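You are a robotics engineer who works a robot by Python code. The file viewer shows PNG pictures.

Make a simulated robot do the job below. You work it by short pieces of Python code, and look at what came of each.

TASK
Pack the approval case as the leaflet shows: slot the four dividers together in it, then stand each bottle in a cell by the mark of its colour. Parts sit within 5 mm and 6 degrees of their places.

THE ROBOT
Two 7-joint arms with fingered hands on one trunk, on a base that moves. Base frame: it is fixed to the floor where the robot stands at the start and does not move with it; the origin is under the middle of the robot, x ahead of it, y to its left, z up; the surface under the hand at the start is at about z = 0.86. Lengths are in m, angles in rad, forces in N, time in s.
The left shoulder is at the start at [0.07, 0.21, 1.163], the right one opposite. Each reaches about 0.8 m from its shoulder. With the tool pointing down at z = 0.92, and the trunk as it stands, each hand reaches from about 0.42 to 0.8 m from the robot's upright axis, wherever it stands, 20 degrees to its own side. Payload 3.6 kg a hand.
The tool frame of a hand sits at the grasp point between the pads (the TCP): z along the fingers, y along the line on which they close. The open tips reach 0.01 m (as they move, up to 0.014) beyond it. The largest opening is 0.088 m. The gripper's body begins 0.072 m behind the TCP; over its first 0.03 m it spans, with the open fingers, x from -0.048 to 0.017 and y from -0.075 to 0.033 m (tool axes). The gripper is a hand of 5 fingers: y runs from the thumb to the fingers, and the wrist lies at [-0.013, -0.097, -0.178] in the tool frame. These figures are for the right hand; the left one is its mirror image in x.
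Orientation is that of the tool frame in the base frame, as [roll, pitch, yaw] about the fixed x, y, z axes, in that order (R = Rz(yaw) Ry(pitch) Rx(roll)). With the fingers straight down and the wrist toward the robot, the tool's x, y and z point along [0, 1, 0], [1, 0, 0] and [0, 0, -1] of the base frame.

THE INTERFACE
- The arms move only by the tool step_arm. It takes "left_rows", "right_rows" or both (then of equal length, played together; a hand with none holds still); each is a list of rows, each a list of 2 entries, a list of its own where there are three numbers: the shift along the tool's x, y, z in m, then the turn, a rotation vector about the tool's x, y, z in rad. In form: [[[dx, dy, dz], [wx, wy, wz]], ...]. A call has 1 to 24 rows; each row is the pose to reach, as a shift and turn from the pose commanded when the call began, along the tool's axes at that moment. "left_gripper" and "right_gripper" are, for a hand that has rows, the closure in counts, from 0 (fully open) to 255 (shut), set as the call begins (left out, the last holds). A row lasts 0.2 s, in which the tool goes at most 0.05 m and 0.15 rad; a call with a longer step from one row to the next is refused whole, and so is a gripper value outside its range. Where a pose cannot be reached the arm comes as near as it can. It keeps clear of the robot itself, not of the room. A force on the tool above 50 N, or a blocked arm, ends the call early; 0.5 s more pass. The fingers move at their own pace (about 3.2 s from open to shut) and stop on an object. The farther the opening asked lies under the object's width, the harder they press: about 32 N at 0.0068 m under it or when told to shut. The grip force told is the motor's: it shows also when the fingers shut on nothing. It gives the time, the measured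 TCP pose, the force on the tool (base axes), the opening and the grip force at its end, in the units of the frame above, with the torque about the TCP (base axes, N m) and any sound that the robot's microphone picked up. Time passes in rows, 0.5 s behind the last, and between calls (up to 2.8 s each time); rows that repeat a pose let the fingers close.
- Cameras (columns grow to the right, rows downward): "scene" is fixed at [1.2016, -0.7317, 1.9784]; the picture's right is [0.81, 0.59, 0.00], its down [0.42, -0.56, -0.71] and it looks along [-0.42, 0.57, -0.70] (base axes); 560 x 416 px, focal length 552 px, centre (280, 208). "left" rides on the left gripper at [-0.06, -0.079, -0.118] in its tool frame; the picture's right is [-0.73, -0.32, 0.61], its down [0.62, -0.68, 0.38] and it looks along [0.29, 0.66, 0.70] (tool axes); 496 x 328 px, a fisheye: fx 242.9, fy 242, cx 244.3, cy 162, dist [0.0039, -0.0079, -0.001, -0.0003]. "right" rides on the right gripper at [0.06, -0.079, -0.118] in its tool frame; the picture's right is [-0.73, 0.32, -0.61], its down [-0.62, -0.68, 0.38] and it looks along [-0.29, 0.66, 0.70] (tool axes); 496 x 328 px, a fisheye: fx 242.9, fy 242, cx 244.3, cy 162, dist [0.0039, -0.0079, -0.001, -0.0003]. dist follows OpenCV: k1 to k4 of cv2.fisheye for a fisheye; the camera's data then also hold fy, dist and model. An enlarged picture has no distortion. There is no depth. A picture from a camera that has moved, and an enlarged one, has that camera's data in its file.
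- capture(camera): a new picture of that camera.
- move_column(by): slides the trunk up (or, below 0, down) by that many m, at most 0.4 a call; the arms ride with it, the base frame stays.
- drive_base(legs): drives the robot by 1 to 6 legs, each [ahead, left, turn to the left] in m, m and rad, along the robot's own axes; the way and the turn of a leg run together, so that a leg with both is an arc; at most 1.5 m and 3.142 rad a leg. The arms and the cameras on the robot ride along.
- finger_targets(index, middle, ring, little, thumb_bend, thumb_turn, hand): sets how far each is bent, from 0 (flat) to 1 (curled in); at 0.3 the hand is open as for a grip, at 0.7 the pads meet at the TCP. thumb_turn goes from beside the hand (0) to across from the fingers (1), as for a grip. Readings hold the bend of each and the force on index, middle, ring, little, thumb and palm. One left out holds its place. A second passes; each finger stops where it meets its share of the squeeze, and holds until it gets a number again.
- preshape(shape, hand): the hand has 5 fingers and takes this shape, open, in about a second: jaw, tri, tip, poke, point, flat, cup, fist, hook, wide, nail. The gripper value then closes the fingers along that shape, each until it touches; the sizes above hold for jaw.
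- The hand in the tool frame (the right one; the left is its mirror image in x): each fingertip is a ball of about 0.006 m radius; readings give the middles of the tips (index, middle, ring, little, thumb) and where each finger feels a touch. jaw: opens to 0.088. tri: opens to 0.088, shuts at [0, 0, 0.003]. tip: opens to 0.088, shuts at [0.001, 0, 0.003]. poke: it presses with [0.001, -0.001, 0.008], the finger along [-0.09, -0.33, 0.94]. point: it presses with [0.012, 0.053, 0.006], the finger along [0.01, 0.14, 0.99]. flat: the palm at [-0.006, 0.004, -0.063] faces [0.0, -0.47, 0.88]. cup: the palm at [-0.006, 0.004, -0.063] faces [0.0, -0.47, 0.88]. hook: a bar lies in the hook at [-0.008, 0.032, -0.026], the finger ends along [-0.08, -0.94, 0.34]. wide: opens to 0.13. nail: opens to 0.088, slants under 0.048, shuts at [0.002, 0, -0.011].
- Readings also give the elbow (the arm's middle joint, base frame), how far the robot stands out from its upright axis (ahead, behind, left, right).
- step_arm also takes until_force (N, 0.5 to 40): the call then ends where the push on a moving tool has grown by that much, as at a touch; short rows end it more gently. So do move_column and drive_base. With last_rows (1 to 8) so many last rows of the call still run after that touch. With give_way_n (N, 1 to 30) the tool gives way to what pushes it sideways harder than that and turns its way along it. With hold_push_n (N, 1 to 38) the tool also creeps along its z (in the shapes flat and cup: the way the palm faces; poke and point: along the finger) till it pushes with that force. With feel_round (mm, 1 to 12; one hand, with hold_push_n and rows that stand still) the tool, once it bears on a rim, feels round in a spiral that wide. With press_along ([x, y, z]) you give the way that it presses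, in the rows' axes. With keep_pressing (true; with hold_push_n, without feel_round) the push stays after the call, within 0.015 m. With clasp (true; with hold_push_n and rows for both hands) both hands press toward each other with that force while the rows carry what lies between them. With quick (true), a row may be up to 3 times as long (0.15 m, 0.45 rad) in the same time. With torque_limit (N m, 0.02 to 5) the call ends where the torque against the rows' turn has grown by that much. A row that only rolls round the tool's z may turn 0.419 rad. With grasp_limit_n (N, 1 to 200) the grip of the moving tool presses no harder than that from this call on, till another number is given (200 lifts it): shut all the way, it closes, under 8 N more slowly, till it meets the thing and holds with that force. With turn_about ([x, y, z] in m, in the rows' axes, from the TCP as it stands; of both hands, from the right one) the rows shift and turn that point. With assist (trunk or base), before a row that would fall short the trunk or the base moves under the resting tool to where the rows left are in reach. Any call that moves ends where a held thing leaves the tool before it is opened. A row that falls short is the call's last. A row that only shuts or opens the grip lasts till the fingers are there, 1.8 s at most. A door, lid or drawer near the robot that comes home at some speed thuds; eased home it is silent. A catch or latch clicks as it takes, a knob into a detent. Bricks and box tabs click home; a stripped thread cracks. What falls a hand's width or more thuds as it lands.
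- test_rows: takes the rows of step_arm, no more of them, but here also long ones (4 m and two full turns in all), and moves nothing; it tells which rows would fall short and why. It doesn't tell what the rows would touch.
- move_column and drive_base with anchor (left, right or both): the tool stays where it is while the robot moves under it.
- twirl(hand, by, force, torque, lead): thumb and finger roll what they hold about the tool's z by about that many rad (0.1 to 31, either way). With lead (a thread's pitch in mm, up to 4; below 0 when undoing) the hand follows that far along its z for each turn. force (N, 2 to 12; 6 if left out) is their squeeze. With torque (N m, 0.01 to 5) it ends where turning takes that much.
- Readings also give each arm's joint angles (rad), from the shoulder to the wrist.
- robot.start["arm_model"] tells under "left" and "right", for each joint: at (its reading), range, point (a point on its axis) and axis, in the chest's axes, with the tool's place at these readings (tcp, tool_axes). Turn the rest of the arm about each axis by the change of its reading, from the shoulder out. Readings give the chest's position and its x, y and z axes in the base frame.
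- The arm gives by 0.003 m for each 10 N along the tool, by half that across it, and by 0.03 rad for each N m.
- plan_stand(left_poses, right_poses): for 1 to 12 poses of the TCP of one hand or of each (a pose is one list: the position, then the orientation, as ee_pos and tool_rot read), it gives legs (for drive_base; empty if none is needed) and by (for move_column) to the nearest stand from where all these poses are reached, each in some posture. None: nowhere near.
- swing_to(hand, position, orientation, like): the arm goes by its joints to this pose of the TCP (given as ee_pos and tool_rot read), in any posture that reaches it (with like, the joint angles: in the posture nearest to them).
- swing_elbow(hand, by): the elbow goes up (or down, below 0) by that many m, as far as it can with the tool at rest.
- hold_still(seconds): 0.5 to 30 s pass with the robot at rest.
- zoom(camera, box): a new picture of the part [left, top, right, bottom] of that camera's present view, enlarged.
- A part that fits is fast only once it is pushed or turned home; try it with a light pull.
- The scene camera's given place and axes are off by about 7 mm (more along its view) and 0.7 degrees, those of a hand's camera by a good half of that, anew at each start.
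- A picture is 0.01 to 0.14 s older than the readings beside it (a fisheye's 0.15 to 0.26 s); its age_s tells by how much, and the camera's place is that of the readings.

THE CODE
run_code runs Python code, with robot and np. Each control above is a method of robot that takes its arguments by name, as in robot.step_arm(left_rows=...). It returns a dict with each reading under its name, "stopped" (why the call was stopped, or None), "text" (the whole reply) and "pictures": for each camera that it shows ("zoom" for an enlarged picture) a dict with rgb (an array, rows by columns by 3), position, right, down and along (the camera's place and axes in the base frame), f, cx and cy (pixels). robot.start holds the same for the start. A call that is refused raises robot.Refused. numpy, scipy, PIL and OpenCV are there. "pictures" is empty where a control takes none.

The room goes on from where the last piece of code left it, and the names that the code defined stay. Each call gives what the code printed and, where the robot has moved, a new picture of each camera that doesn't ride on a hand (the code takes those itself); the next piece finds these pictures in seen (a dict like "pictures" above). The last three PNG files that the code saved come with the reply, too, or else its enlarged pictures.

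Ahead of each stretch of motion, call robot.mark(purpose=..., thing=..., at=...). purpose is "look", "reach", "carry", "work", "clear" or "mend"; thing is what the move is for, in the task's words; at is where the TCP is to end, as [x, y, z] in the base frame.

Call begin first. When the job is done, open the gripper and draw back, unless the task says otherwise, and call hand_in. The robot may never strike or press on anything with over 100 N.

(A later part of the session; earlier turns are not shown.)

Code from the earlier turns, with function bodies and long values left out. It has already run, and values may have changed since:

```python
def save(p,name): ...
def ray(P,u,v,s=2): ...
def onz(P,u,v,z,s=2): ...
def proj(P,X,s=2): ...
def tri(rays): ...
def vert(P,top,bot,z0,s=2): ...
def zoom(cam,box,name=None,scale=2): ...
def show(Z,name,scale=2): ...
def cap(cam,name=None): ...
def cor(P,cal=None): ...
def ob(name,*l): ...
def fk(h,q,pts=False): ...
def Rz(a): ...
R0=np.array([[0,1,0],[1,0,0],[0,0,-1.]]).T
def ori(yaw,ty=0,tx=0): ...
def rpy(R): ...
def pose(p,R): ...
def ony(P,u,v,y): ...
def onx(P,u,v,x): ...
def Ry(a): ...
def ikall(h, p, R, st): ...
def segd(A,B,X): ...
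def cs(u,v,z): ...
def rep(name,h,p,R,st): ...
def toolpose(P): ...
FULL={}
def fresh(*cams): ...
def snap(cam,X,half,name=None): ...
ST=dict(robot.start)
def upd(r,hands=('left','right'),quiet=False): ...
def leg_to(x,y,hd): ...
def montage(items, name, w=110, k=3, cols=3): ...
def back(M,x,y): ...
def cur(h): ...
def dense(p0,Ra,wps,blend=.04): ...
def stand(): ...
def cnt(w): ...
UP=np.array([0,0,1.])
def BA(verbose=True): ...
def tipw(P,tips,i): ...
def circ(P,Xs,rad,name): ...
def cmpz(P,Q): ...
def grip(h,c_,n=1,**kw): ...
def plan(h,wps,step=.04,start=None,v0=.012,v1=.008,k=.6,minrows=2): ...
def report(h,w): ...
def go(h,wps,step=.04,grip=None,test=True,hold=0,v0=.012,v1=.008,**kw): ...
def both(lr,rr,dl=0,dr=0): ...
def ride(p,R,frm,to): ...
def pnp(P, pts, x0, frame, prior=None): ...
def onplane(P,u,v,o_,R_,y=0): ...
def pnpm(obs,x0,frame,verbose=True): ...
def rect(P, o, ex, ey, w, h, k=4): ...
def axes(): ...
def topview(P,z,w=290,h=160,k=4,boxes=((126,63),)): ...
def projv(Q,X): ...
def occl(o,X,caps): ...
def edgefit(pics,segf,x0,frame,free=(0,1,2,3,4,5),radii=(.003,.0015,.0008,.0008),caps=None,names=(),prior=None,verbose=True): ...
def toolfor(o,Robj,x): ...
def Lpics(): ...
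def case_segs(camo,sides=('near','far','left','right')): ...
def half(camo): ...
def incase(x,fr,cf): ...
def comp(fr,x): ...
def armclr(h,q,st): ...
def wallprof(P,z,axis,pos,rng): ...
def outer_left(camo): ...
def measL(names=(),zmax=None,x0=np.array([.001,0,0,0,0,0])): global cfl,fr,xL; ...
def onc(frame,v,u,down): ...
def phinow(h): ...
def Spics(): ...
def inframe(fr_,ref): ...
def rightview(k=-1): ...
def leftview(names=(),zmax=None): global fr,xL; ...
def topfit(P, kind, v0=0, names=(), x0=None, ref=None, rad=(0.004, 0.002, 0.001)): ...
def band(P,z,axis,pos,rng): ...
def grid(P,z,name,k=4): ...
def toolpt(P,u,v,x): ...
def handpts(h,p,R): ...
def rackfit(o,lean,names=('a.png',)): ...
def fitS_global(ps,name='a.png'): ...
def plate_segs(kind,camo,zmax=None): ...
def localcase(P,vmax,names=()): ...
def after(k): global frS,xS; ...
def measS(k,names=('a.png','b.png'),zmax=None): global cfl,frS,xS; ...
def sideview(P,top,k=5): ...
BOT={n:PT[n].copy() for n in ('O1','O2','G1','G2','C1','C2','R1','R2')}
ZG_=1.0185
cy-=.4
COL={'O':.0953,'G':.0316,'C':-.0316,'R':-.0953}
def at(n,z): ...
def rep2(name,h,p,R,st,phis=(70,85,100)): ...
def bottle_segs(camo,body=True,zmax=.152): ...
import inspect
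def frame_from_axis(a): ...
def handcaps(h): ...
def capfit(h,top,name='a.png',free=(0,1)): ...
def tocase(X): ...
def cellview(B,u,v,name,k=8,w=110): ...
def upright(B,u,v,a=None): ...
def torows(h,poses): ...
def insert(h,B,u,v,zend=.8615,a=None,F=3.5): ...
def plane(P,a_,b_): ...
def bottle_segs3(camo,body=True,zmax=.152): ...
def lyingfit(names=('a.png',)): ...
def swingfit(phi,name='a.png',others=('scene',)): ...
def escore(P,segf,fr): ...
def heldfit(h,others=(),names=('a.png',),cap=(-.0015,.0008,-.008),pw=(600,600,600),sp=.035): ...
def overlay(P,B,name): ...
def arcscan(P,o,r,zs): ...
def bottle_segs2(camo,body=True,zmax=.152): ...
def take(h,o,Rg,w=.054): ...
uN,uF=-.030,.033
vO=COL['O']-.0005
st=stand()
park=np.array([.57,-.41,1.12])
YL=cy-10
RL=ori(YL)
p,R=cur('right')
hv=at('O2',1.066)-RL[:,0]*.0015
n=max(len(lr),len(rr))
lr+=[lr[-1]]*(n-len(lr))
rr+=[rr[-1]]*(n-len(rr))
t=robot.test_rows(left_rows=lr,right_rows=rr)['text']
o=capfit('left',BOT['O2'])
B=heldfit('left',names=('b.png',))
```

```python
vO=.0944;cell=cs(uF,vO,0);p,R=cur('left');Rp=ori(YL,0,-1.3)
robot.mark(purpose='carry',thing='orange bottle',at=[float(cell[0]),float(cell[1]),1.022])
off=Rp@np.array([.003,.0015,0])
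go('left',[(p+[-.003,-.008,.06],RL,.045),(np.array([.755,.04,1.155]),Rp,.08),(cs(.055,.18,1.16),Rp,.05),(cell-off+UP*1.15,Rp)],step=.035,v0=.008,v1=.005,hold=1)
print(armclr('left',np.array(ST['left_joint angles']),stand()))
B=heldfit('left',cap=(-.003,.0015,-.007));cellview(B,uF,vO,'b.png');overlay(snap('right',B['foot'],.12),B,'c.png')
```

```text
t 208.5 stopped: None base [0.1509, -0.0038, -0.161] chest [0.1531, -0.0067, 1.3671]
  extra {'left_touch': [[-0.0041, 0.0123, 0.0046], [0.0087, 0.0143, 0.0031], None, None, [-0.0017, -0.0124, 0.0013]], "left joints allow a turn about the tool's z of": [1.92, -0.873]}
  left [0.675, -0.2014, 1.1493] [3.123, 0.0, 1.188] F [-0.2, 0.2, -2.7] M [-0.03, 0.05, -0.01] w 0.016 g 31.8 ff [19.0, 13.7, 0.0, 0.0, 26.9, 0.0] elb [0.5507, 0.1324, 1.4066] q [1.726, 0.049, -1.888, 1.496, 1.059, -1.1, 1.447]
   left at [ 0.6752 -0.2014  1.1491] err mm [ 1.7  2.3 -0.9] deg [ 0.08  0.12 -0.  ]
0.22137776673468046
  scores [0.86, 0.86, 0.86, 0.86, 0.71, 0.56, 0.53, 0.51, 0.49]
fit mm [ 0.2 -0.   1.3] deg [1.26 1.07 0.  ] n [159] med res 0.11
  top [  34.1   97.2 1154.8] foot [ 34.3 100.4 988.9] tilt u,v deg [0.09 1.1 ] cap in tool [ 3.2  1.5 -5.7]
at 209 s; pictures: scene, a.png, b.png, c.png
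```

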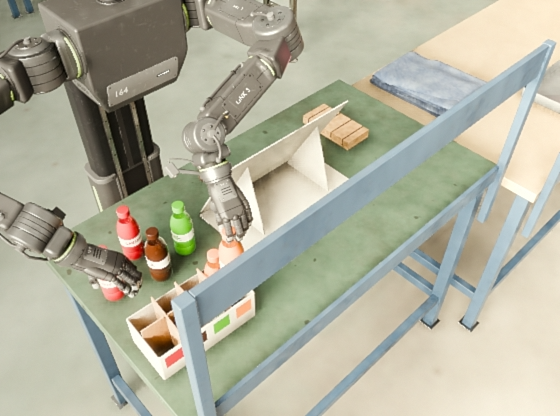

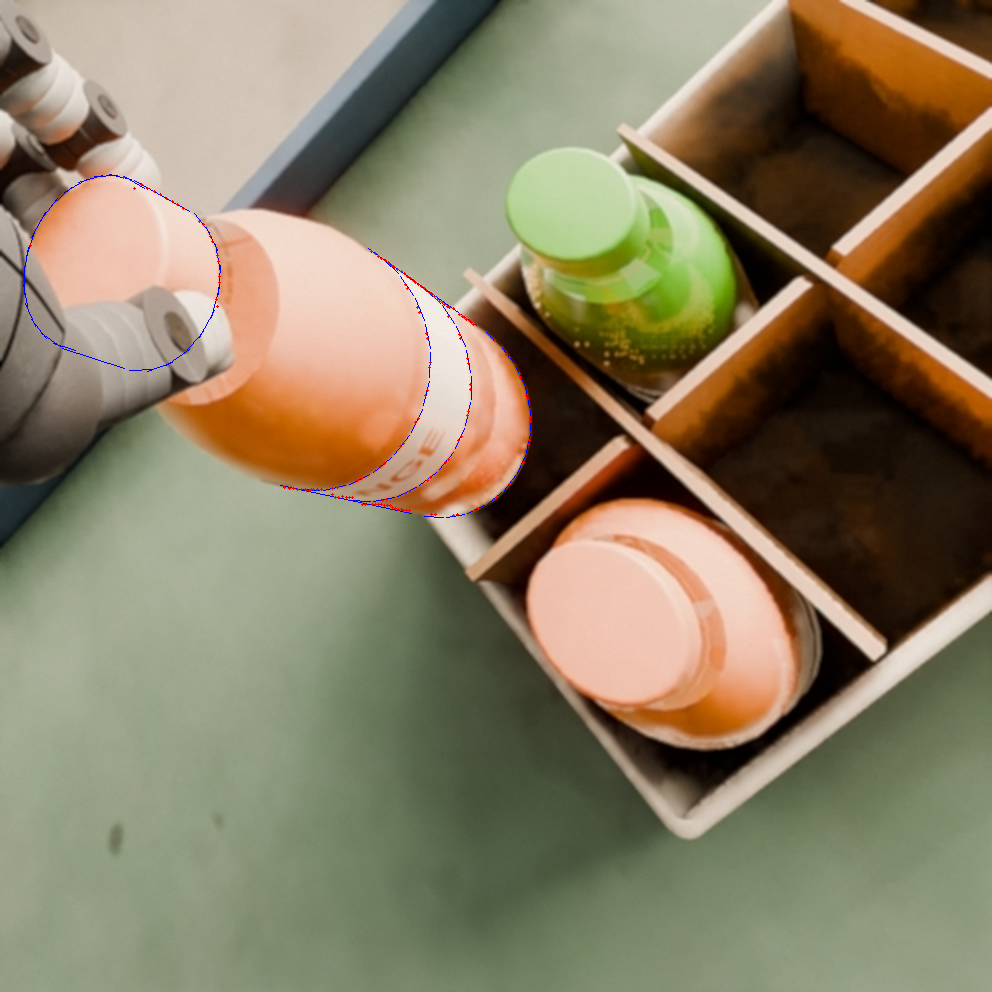

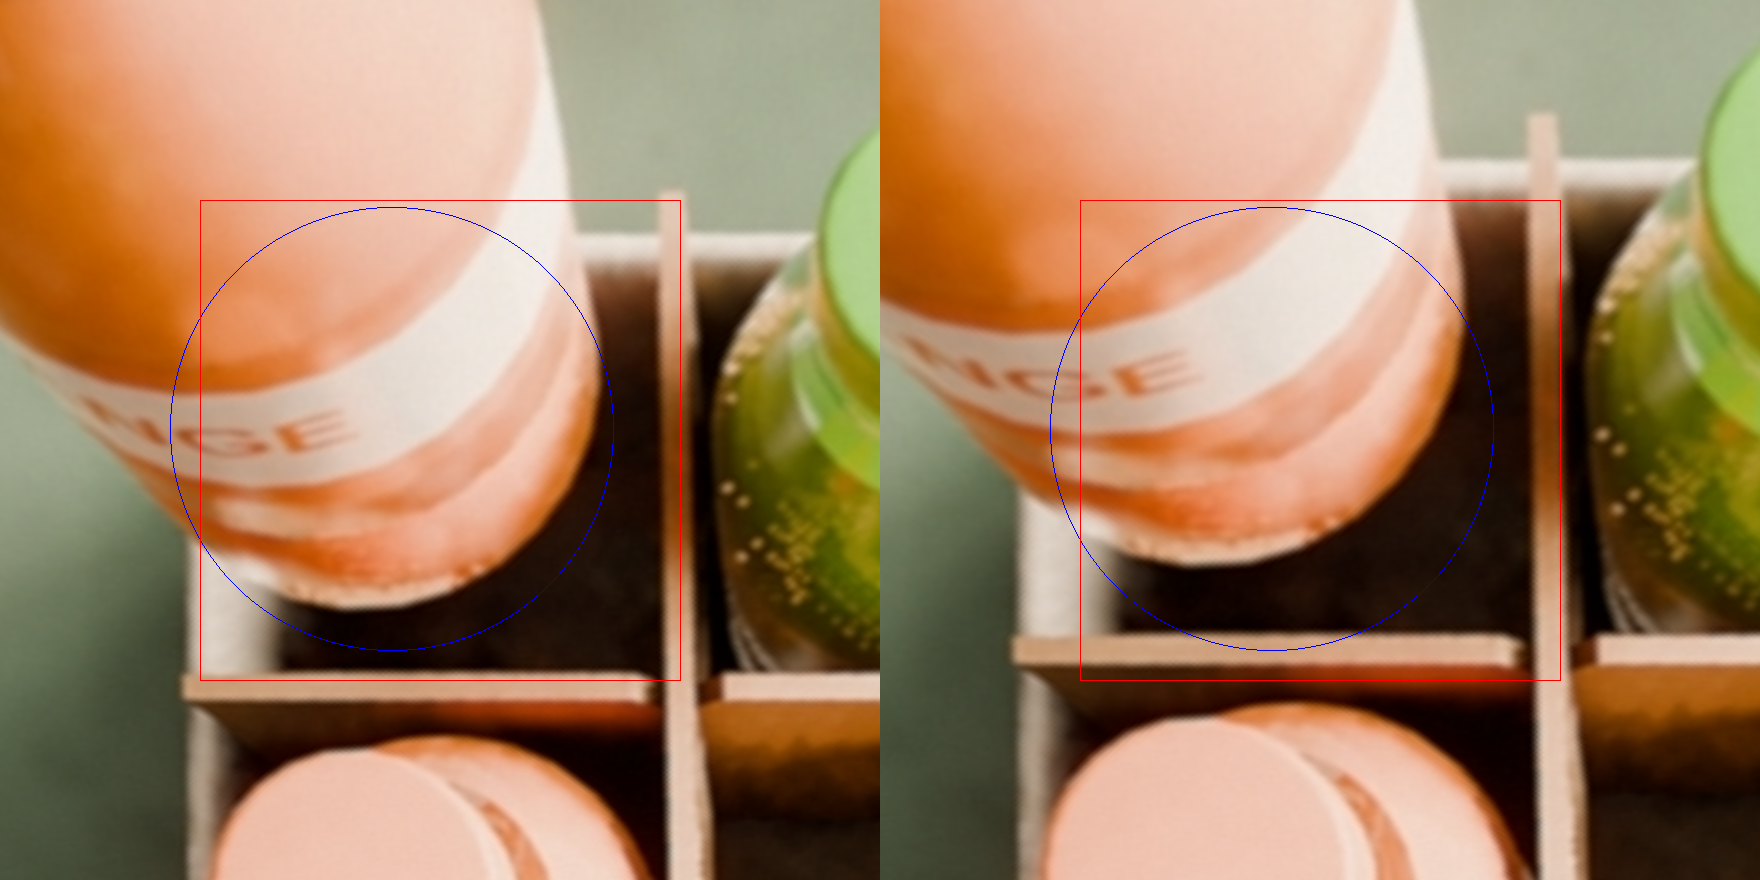

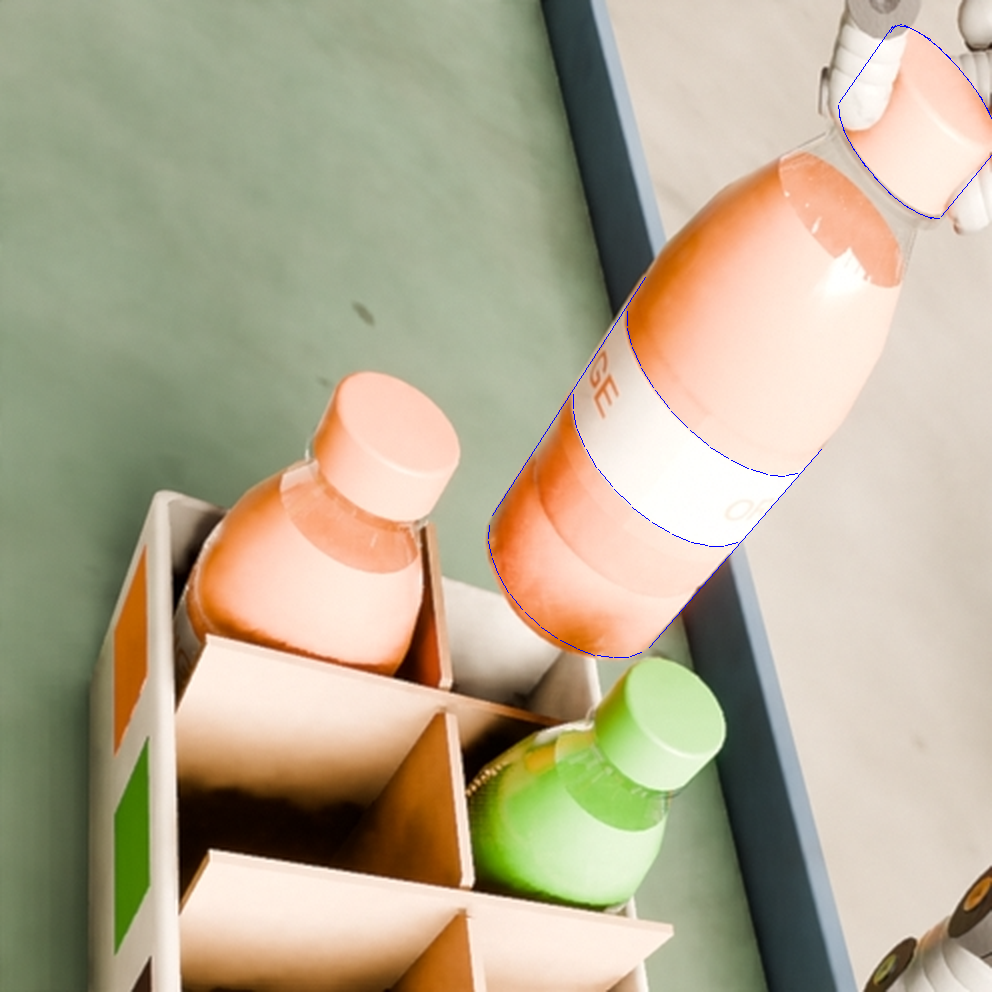

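```python
r=insert('left',B,.0339,.0971,zend=.8615)
print(armclr('left',np.array(ST['left_joint angles']),stand()))
fresh('scene','left','right');p,R=cur('left');snap('left',p-UP*.06,.1,'a.png');snap('right',p-UP*.03,.12,'b.png')
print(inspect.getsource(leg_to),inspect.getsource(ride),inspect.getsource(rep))
for s2 in ((.02,0,0,1.367),(.02,0.02,-9.3,1.367),(-.02,0.025,-9.3,1.367)):
    print('STAND',s2)
    for n,yws in (('G1',(20,50,78)),('C1',(-12,20,50)),('R1',(20,50,78)),('R2',(-12,20,50)),('C2',(50,70,90))):
        for yw in yws:
            rep('%s %d'%(n,yw),'right',at(n,ZG_),ori(yw),s2);rep('    hi','right',at(n,1.2),ori(yw),s2)
```

```text
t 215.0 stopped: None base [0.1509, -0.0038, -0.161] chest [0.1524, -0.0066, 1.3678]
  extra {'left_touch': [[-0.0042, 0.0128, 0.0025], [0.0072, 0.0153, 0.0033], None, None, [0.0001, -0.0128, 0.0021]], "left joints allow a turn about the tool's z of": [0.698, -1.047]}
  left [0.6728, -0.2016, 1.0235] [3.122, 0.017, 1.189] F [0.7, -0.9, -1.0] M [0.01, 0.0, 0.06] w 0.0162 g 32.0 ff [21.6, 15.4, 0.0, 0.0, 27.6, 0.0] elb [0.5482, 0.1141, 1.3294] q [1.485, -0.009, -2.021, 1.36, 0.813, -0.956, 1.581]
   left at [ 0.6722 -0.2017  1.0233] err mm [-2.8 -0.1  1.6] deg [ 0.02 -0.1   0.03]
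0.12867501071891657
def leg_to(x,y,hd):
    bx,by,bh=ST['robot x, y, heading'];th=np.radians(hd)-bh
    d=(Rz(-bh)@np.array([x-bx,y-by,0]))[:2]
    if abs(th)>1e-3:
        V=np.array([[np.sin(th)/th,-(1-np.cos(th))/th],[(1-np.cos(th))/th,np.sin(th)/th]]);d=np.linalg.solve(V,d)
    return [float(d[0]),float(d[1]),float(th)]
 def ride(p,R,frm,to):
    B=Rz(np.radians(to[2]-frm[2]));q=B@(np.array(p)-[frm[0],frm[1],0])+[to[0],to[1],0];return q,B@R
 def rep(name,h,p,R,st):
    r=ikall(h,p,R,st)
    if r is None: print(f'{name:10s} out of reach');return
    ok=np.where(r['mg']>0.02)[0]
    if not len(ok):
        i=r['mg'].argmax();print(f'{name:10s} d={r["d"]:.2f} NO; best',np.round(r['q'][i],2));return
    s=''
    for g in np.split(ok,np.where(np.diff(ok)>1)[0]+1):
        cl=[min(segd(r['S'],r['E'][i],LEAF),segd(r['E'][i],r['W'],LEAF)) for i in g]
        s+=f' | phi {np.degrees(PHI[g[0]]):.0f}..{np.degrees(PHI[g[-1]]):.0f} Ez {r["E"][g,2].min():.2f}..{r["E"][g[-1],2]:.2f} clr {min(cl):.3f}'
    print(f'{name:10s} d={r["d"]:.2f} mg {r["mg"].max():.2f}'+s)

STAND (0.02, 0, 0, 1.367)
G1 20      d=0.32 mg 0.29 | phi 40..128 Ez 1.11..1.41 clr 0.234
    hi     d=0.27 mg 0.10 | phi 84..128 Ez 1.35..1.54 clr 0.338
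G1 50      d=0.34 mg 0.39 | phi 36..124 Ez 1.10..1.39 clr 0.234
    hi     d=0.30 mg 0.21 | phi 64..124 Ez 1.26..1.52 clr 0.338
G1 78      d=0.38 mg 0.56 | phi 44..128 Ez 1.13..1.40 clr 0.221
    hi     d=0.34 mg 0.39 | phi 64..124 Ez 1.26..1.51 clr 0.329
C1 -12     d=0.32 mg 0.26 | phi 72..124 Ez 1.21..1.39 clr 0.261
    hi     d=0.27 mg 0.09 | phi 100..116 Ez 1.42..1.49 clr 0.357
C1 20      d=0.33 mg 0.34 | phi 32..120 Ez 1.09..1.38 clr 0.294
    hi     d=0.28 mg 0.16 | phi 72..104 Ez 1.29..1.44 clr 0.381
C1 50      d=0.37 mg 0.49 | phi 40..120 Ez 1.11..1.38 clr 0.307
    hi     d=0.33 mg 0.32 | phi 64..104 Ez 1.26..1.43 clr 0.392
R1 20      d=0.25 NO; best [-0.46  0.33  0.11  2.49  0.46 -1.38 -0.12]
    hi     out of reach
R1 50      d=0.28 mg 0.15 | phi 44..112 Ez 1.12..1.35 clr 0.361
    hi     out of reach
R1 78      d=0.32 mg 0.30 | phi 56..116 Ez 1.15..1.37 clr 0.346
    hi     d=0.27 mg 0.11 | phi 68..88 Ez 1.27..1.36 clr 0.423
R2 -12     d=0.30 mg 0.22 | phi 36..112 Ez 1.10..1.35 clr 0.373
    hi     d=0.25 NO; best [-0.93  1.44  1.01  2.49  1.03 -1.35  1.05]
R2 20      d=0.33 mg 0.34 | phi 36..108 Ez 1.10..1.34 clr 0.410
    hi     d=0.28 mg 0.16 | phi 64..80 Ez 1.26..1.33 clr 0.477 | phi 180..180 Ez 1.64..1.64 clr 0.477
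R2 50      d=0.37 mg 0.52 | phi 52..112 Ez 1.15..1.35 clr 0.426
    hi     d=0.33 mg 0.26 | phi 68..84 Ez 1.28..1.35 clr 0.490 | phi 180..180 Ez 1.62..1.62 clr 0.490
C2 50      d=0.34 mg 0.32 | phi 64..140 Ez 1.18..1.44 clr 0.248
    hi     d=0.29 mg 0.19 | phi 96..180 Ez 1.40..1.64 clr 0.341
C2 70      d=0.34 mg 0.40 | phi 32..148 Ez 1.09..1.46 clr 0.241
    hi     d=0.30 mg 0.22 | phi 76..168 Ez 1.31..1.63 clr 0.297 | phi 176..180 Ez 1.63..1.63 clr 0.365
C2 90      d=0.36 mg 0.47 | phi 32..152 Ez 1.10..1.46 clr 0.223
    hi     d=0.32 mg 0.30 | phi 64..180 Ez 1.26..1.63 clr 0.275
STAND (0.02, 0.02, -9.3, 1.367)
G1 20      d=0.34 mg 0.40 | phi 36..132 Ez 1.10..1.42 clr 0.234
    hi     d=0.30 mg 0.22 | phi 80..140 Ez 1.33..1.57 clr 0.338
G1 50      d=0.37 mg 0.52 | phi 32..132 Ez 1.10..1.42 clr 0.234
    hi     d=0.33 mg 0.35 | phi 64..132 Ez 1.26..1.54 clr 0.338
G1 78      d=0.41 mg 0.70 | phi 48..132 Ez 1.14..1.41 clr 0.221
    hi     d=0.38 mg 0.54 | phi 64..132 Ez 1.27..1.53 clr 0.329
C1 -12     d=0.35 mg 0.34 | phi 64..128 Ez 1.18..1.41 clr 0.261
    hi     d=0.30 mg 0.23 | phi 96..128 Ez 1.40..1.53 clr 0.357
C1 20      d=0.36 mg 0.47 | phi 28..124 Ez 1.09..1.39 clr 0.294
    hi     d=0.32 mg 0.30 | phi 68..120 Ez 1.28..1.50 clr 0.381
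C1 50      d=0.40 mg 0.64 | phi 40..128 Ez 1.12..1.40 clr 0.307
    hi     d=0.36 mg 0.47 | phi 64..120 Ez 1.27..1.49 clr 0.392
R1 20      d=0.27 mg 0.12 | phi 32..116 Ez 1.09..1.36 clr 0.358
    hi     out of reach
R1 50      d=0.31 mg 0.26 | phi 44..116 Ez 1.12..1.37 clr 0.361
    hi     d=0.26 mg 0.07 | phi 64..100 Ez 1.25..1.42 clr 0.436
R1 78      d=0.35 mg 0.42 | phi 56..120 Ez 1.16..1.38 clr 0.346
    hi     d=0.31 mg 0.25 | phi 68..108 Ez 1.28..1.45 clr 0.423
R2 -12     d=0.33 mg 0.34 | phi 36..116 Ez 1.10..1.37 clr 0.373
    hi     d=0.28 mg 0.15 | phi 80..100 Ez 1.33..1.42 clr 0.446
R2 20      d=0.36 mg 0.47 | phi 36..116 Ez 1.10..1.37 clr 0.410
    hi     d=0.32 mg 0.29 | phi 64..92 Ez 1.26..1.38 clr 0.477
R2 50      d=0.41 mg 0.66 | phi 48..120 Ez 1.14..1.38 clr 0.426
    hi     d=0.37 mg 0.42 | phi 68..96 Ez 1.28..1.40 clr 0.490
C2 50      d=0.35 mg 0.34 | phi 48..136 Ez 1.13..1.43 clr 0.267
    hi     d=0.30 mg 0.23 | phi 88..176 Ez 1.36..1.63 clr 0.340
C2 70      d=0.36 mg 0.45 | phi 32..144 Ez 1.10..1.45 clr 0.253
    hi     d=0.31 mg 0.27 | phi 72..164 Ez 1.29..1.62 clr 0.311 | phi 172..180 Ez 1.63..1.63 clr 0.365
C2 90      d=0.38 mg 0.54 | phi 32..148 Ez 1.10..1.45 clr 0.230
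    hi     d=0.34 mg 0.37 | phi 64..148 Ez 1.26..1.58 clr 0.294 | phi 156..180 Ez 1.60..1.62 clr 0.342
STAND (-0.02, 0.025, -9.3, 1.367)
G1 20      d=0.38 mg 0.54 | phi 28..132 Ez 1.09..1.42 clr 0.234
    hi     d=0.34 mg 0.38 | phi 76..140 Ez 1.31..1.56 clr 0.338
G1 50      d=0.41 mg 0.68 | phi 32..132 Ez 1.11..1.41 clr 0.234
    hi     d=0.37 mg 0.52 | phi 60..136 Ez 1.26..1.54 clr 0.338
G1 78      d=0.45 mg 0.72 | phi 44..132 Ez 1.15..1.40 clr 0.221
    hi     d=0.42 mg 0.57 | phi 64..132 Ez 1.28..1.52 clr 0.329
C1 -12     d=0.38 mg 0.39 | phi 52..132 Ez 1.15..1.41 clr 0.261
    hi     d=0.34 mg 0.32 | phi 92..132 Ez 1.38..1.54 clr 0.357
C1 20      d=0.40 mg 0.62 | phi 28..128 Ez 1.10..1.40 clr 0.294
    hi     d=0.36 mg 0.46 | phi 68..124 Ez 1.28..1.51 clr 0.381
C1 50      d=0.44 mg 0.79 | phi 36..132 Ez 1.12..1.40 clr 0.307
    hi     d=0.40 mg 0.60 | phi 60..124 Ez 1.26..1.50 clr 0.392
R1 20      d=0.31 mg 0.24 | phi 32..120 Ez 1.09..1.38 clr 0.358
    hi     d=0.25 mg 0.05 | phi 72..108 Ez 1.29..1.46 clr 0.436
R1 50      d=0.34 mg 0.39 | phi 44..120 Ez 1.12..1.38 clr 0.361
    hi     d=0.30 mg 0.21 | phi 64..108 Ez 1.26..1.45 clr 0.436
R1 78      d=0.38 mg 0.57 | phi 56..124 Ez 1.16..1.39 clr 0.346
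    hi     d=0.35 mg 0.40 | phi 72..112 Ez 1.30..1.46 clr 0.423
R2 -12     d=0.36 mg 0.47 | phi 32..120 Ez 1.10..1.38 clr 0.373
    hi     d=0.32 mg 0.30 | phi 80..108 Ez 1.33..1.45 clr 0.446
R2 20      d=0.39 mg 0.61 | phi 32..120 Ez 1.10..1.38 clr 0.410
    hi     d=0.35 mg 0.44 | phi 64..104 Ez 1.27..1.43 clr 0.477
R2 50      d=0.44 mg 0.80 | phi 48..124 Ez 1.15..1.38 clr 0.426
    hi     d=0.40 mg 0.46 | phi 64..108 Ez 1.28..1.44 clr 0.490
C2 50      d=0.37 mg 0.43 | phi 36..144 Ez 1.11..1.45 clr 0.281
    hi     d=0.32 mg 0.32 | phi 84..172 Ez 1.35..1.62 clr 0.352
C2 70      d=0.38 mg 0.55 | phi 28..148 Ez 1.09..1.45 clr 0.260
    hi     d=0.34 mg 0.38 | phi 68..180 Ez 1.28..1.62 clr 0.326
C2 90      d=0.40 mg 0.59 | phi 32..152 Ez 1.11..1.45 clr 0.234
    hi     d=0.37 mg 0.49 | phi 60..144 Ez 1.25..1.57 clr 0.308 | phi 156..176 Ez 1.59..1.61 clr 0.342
at 215 s; pictures: scene, a.png, b.png
```

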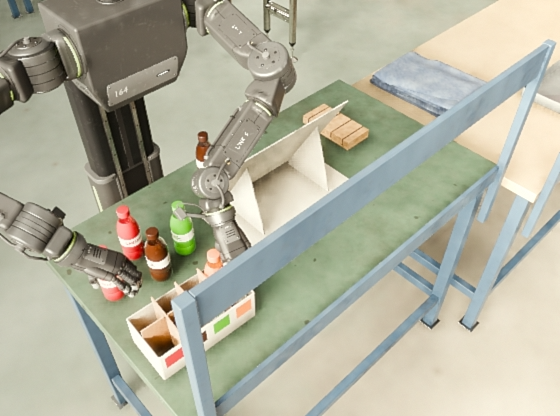

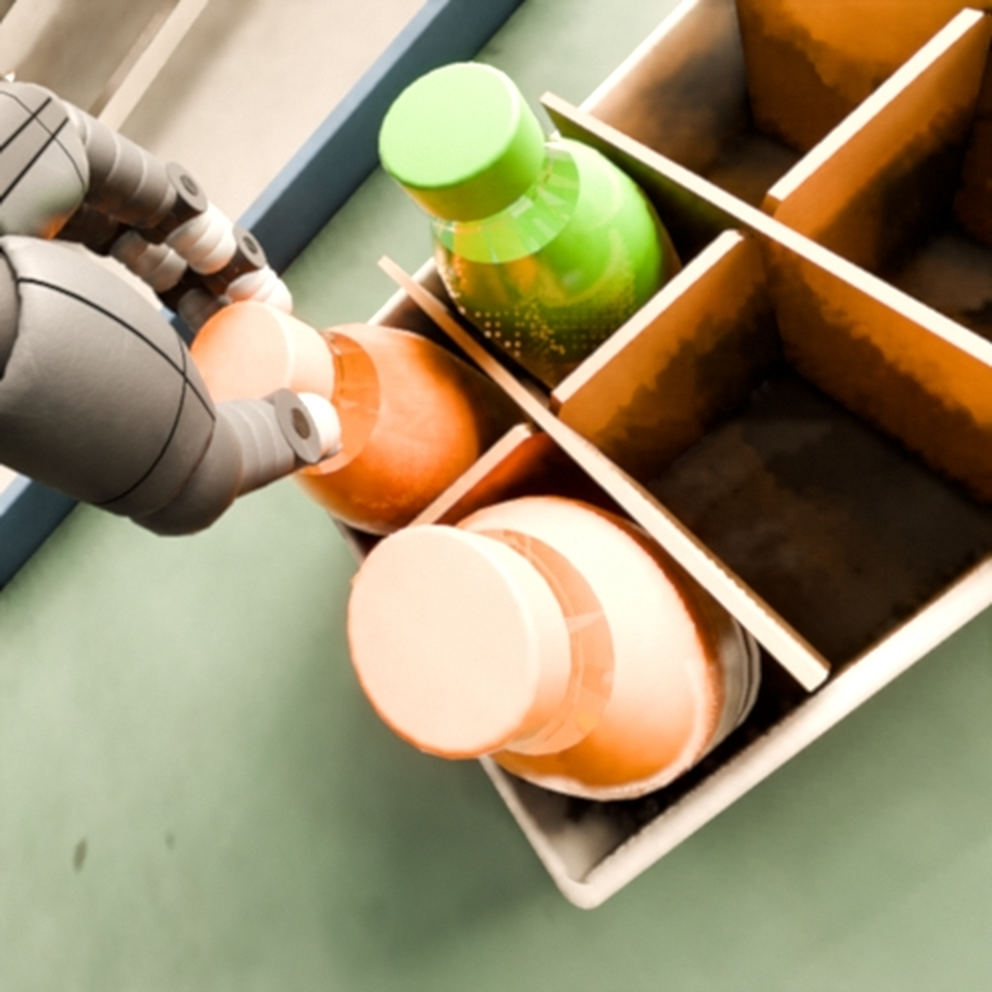

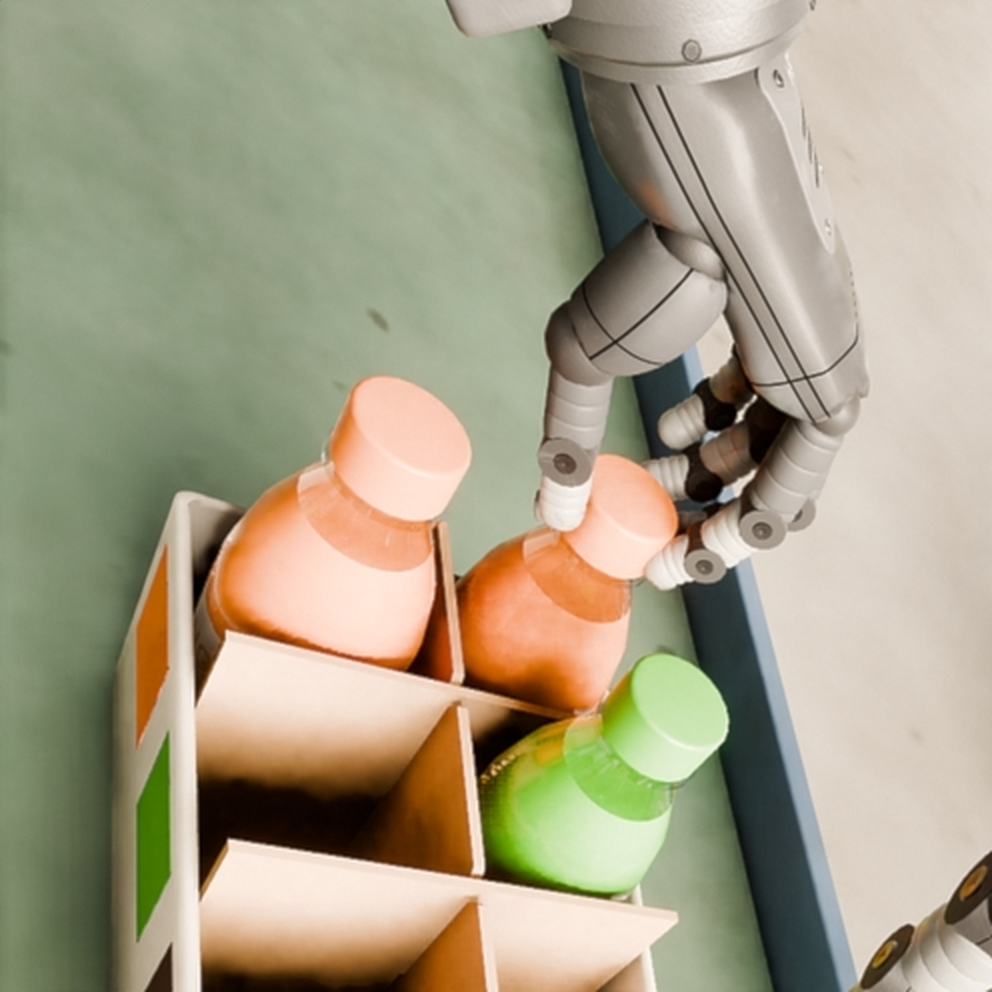

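```python
p,R=cur('left');parkL=np.array([.66,.23,1.25])
robot.mark(purpose='clear',thing='orange bottle',at=list(map(float,parkL)))
grip('left',cnt(.043),1);assert ST['left_width']>.038
go('left',[(p+UP*.08,R,.035),(np.array([.675,-.07,1.23]),ori(YL),.08),(parkL,ori(-12))],step=.045,v0=.008)
robot.mark(purpose='reach',thing='green bottle',at=list(map(float,at('G1',ZG_))))
upd(robot.drive_base(legs=[[-.13,0,0]]))
fresh('scene','left','right');show(FULL['right'],'a.png');show(FULL['left'],'b.png')
for n in ('G1','C1','R1','R2','C2'):
    top=at(n,1.026);Pg=[]
    for c_ in ('right','left','scene'):
        u,v=proj(cor(FULL[c_]),top-UP*.07,1);H,W=FULL[c_]['rgb'].shape[:2]
        if 10<u<W-10 and 10<v<H-10: Pg.append(snap(c_,top-UP*.07,.1))
    x=edgefit(Pg,lambda c_:bottle_segs2(c_,True),np.zeros(6),(top,R0),free=(0,1),radii=(.004,.002,.001))
    print(n,[q['cam'] for q in Pg],top,comp((top,R0),x)[0]);BOT[n+'n']=comp((top,R0),x)[0]
```

```text
t 216.5 stopped: None base [0.1509, -0.0038, -0.161] chest [0.1524, -0.0066, 1.3677]
  extra {'left_mean force': [0.21, -0.24, 0.69], 'right_mean force': [-0.13, 0.16, -0.04], "left joints allow a turn about the tool's z of": [0.698, -1.047]}
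  left [0.6725, -0.2, 1.0231] [3.122, 0.017, 1.189] F [-0.2, 0.5, 0.2] M [-0.02, 0.02, 0.0] w 0.0438 g 0.1 ff [0.0, 0.1, 0.0, 0.0, 0.0, 0.1] elb [0.5482, 0.1141, 1.3294] q [1.484, -0.009, -2.021, 1.36, 0.813, -0.956, 1.581]
  tips [[-0.0049, 0.0285, 0.0029], [0.0091, 0.0282, 0.0029], [0.0227, 0.0281, 0.0001], [0.0359, 0.0303, -0.0099], [0.0003, -0.0291, 0.0021]]
t 221.0 stopped: None base [0.1509, -0.0038, -0.161] chest [0.1517, -0.0049, 1.3667]
  extra {"left joints allow a turn about the tool's z of": [1.571, -0.873]}
  left [0.6614, 0.2294, 1.2506] [-3.14, 0.002, 1.355] F [-0.3, -0.1, -0.4] M [0.02, 0.01, 0.02] w 0.0436 g 0.0 ff [0.0, 0.0, 0.0, 0.0, 0.0, 0.1] elb [0.3672, 0.4735, 1.3952] q [2.124, 1.415, -1.946, 2.178, 1.304, -1.18, 0.771]
   left at [0.6605 0.2285 1.2497] err mm [ 0.5 -1.5 -0.3] deg [-0.09  0.05 -0.34]
t 223.0 stopped: None base [0.024, 0.0191, -0.167] chest [0.0246, 0.0178, 1.3662]
  left [0.5359, 0.249, 1.2483] [-3.137, 0.002, 1.352] F [0.9, -0.5, 0.1] M [0.01, -0.02, 0.02] w 0.0436 g 0.0 ff [0.0, 0.0, 0.0, 0.1, 0.1, 0.0] elb [0.2412, 0.4972, 1.3975] q [2.124, 1.412, -1.946, 2.176, 1.306, -1.178, 0.771]
  right [0.4429, -0.3898, 1.1187] [3.14, 0.002, 2.266] F [0.6, 0.2, 0.5] M [-0.02, -0.01, -0.01] w 0.0629 g 0.1 ff [0.1, 0.1, 0.0, 0.0, 0.0, 0.0] elb [0.092, -0.5087, 1.3659] q [1.693, 1.377, -1.925, 1.806, 1.909, -0.768, -0.63]
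fit mm [-1.8  2.6  0. ] deg [0. 0. 0.] n [212, 170] med res 0.39
G1 ['right', 'scene'] [ 0.4372 -0.1254  1.026 ] [ 0.4398 -0.1272  1.026 ]
fit mm [-1.1  1.4  0. ] deg [0. 0. 0.] n [139, 211] med res 0.32
C1 ['right', 'scene'] [ 0.4501 -0.2248  1.026 ] [ 0.4515 -0.2259  1.026 ]
fit mm [-0.4  3.6  0. ] deg [0. 0. 0.] n [212, 84] med res 0.28
R1 ['right', 'scene'] [ 0.3426 -0.2184  1.026 ] [ 0.3461 -0.2188  1.026 ]
fit mm [-0.9  1.   0. ] deg [0. 0. 0.] n [141, 167] med res 0.25
R2 ['right', 'scene'] [ 0.4003 -0.335   1.026 ] [ 0.4012 -0.336   1.026 ]
fit mm [ 0.5 -0.1  0. ] deg [0. 0. 0.] n [196] med res 0.13
C2 ['scene'] [0.2965 0.1167 1.026 ] [0.2964 0.1173 1.026 ]
at 223 s; pictures: scene, a.png, b.png
```

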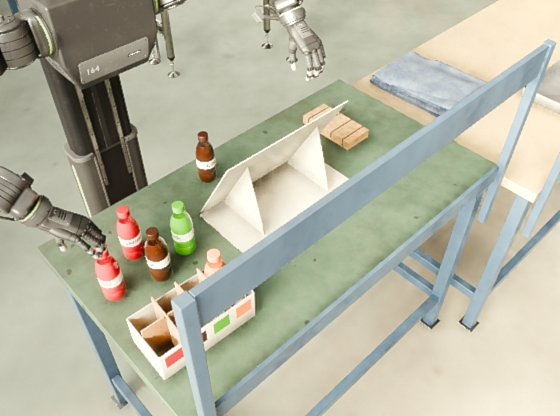

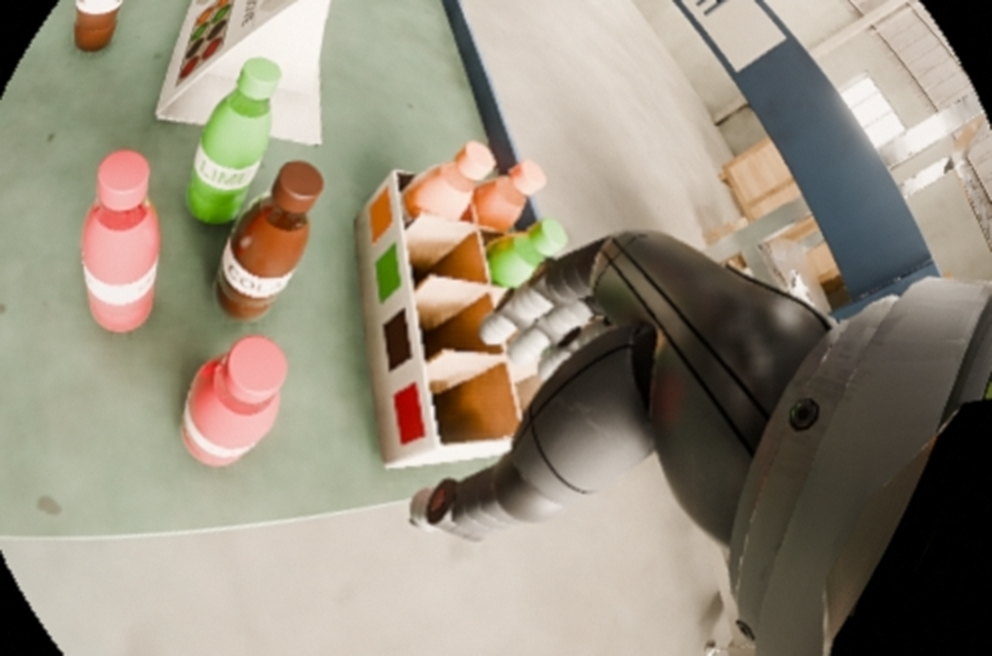

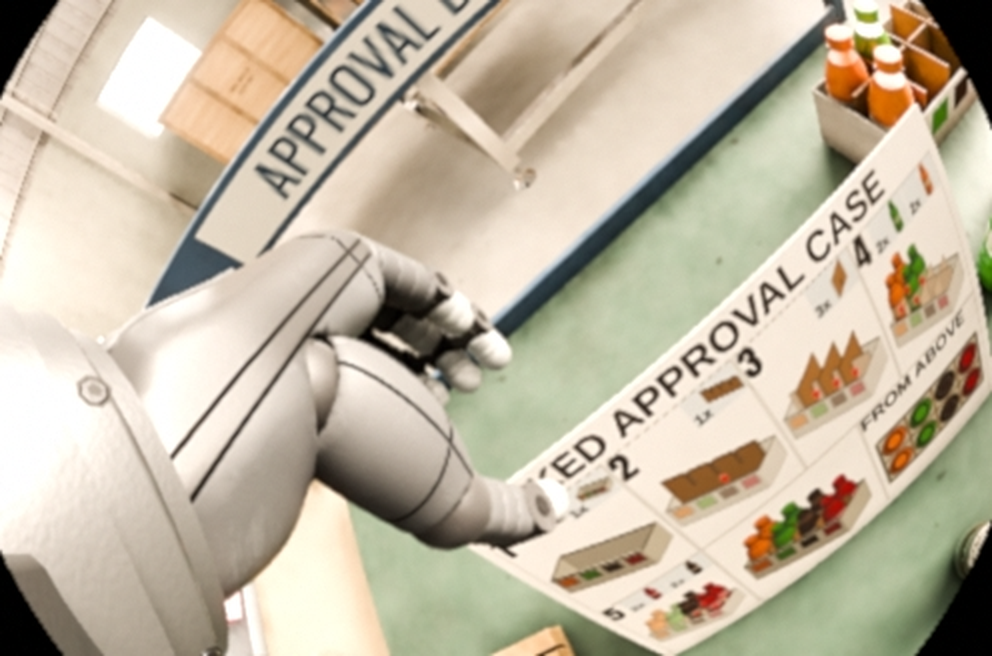

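```python
for n in ('G1','C1','R1','R2','C2'): BOT[n]=BOT.pop(n+'n')
st=stand()
for yw in (cy,cy-10,cy-20):
    for z in (1.15,1.02): rep('near G %d %.2f'%(yw,z),'right',cs(uN,COL['G'],z),ori(yw),st)
Rg=ori(20);rep2('G1','right',at('G1',ZG_),Rg,st)
hv=at('G1',1.064)+Rg[:,0]*.0015
go('right',[(hv+[0,-.06,.03],ori(23),.05),(hv,Rg)],step=.035,v1=.006,hold=1)
o=capfit('right',BOT['G1']);show(FULL['right'],'b.png')
```

```text
near G -11 1.15 d=0.45 mg 0.49 | phi 68..136 Ez 1.27..1.49 clr 0.288
near G -11 1.02 d=0.48 mg 0.58 | phi -28..136 Ez 1.11..1.40 clr 0.206
near G -21 1.15 d=0.45 mg 0.41 | phi 80..140 Ez 1.31..1.50 clr 0.276
near G -21 1.02 d=0.48 mg 0.50 | phi -28..136 Ez 1.11..1.40 clr 0.192
near G -31 1.15 d=0.46 mg 0.34 | phi 92..140 Ez 1.35..1.49 clr 0.266
near G -31 1.02 d=0.49 mg 0.42 | phi -24..-4 Ez 1.11..1.11 clr 0.180 | phi 60..140 Ez 1.20..1.41 clr 0.186
G1         d=0.34 mg 0.39 | phi 36..132 Ez 1.10..1.42 clr 0.233
      clr [0.189, 0.189, 0.189] hand [0.103 0.1   0.122 0.178 0.233 0.179]
t 225.7 stopped: None base [0.024, 0.0191, -0.167] chest [0.0239, 0.0188, 1.3664]
  extra {"right joints allow a turn about the tool's z of": [2.269, -0.698]}
  right [0.4387, -0.1249, 1.0624] [-3.14, 0.006, 1.919] F [-0.3, -0.5, -0.1] M [-0.01, 0.01, 0.03] w 0.0629 g 0.0 ff [0.0, 0.0, 0.0, 0.0, 0.0, 0.0] elb [0.2515, -0.4306, 1.3255] q [1.428, 0.784, -1.873, 2.211, 0.616, -1.014, 1.223]
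   right at [ 0.4373 -0.1239  1.0637] err mm [-1.9  1.8 -0.3] deg [-0.23  0.05 -0.01]
  cap [ 0.4431 -0.1274  1.026 ] in tool mm [-5.1  4.3 37.7]
at 226 s; pictures: scene, a.png, b.png
```

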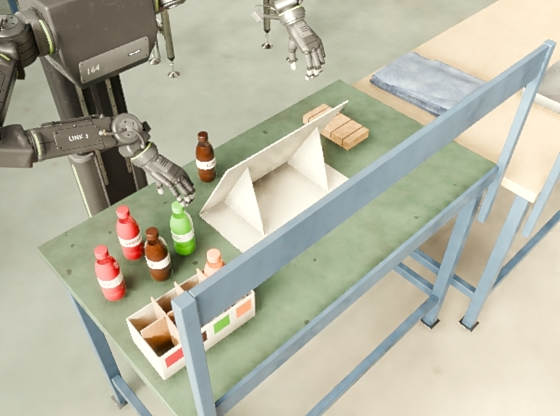

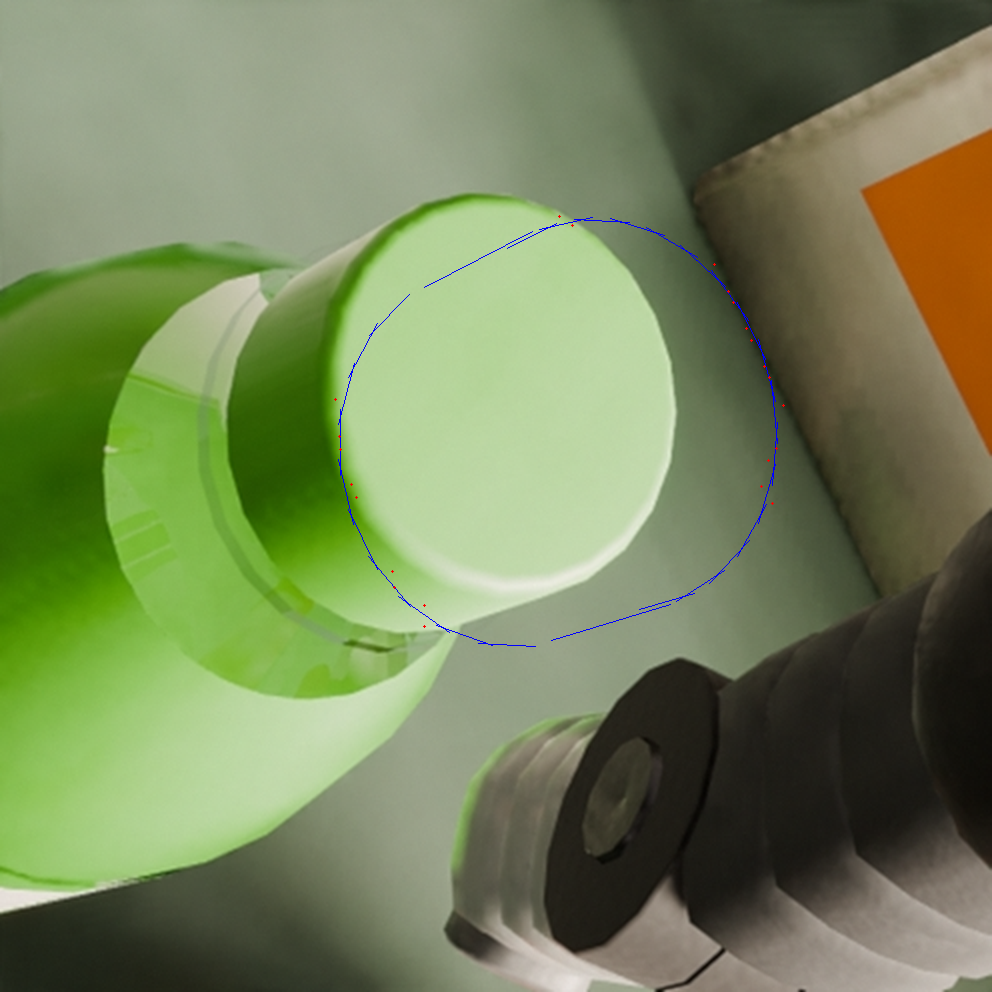

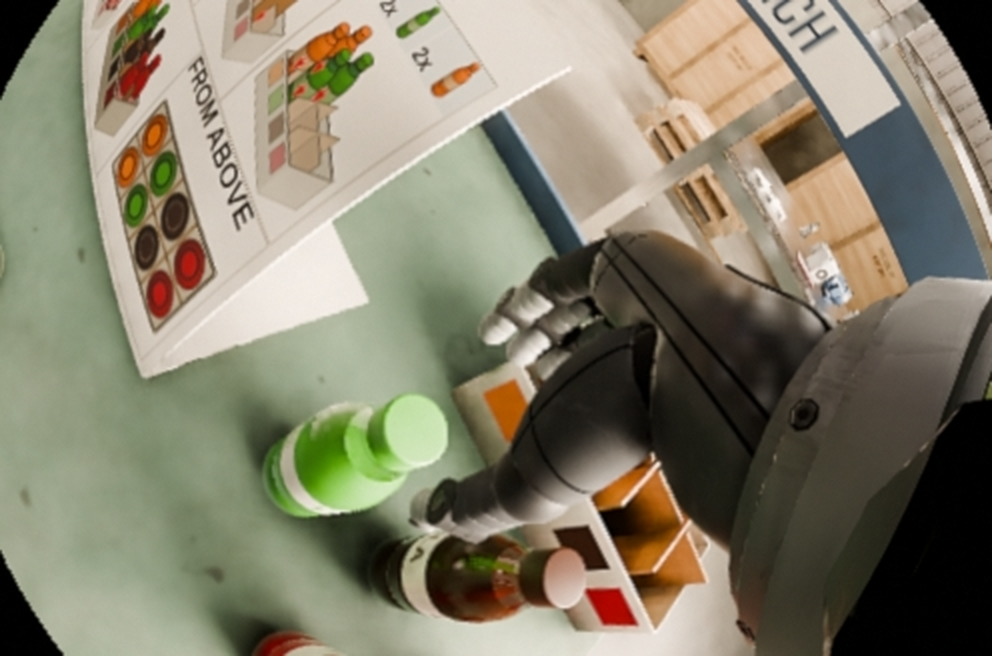

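```python
def capfit(h,top,name='a.png',free=(0,1)):
    fresh('left','right');P=snap(h,top-UP*.01,.04);sg=lambda c_:bottle_segs2(c_,False)
    g=[(escore(P,sg,(top+[dx,dy,0],R0)),dx,dy) for dx in np.arange(-.01,.0101,.001) for dy in np.arange(-.01,.0101,.001)];g.sort(reverse=True)
    ref=(top+[g[0][1],g[0][2],0],R0)
    x=edgefit([P],sg,np.zeros(6),ref,free=free,radii=(.0012,.0008),names=(name,),verbose=False)
    o=comp(ref,x)[0];p,R=toolpose(P);s=escore(P,sg,(o,R0));print('  cap',o,'in tool mm',np.round(R.T@(o-p)*1000,1),'score',round(s,2));assert s>.55;return o
o=capfit('right',BOT['G1'])
```

```text
cap [ 0.4366 -0.1209  1.026 ] in tool mm [ 3.2  0.4 37.7] score 0.96
at 226 s; pictures: a.png
```

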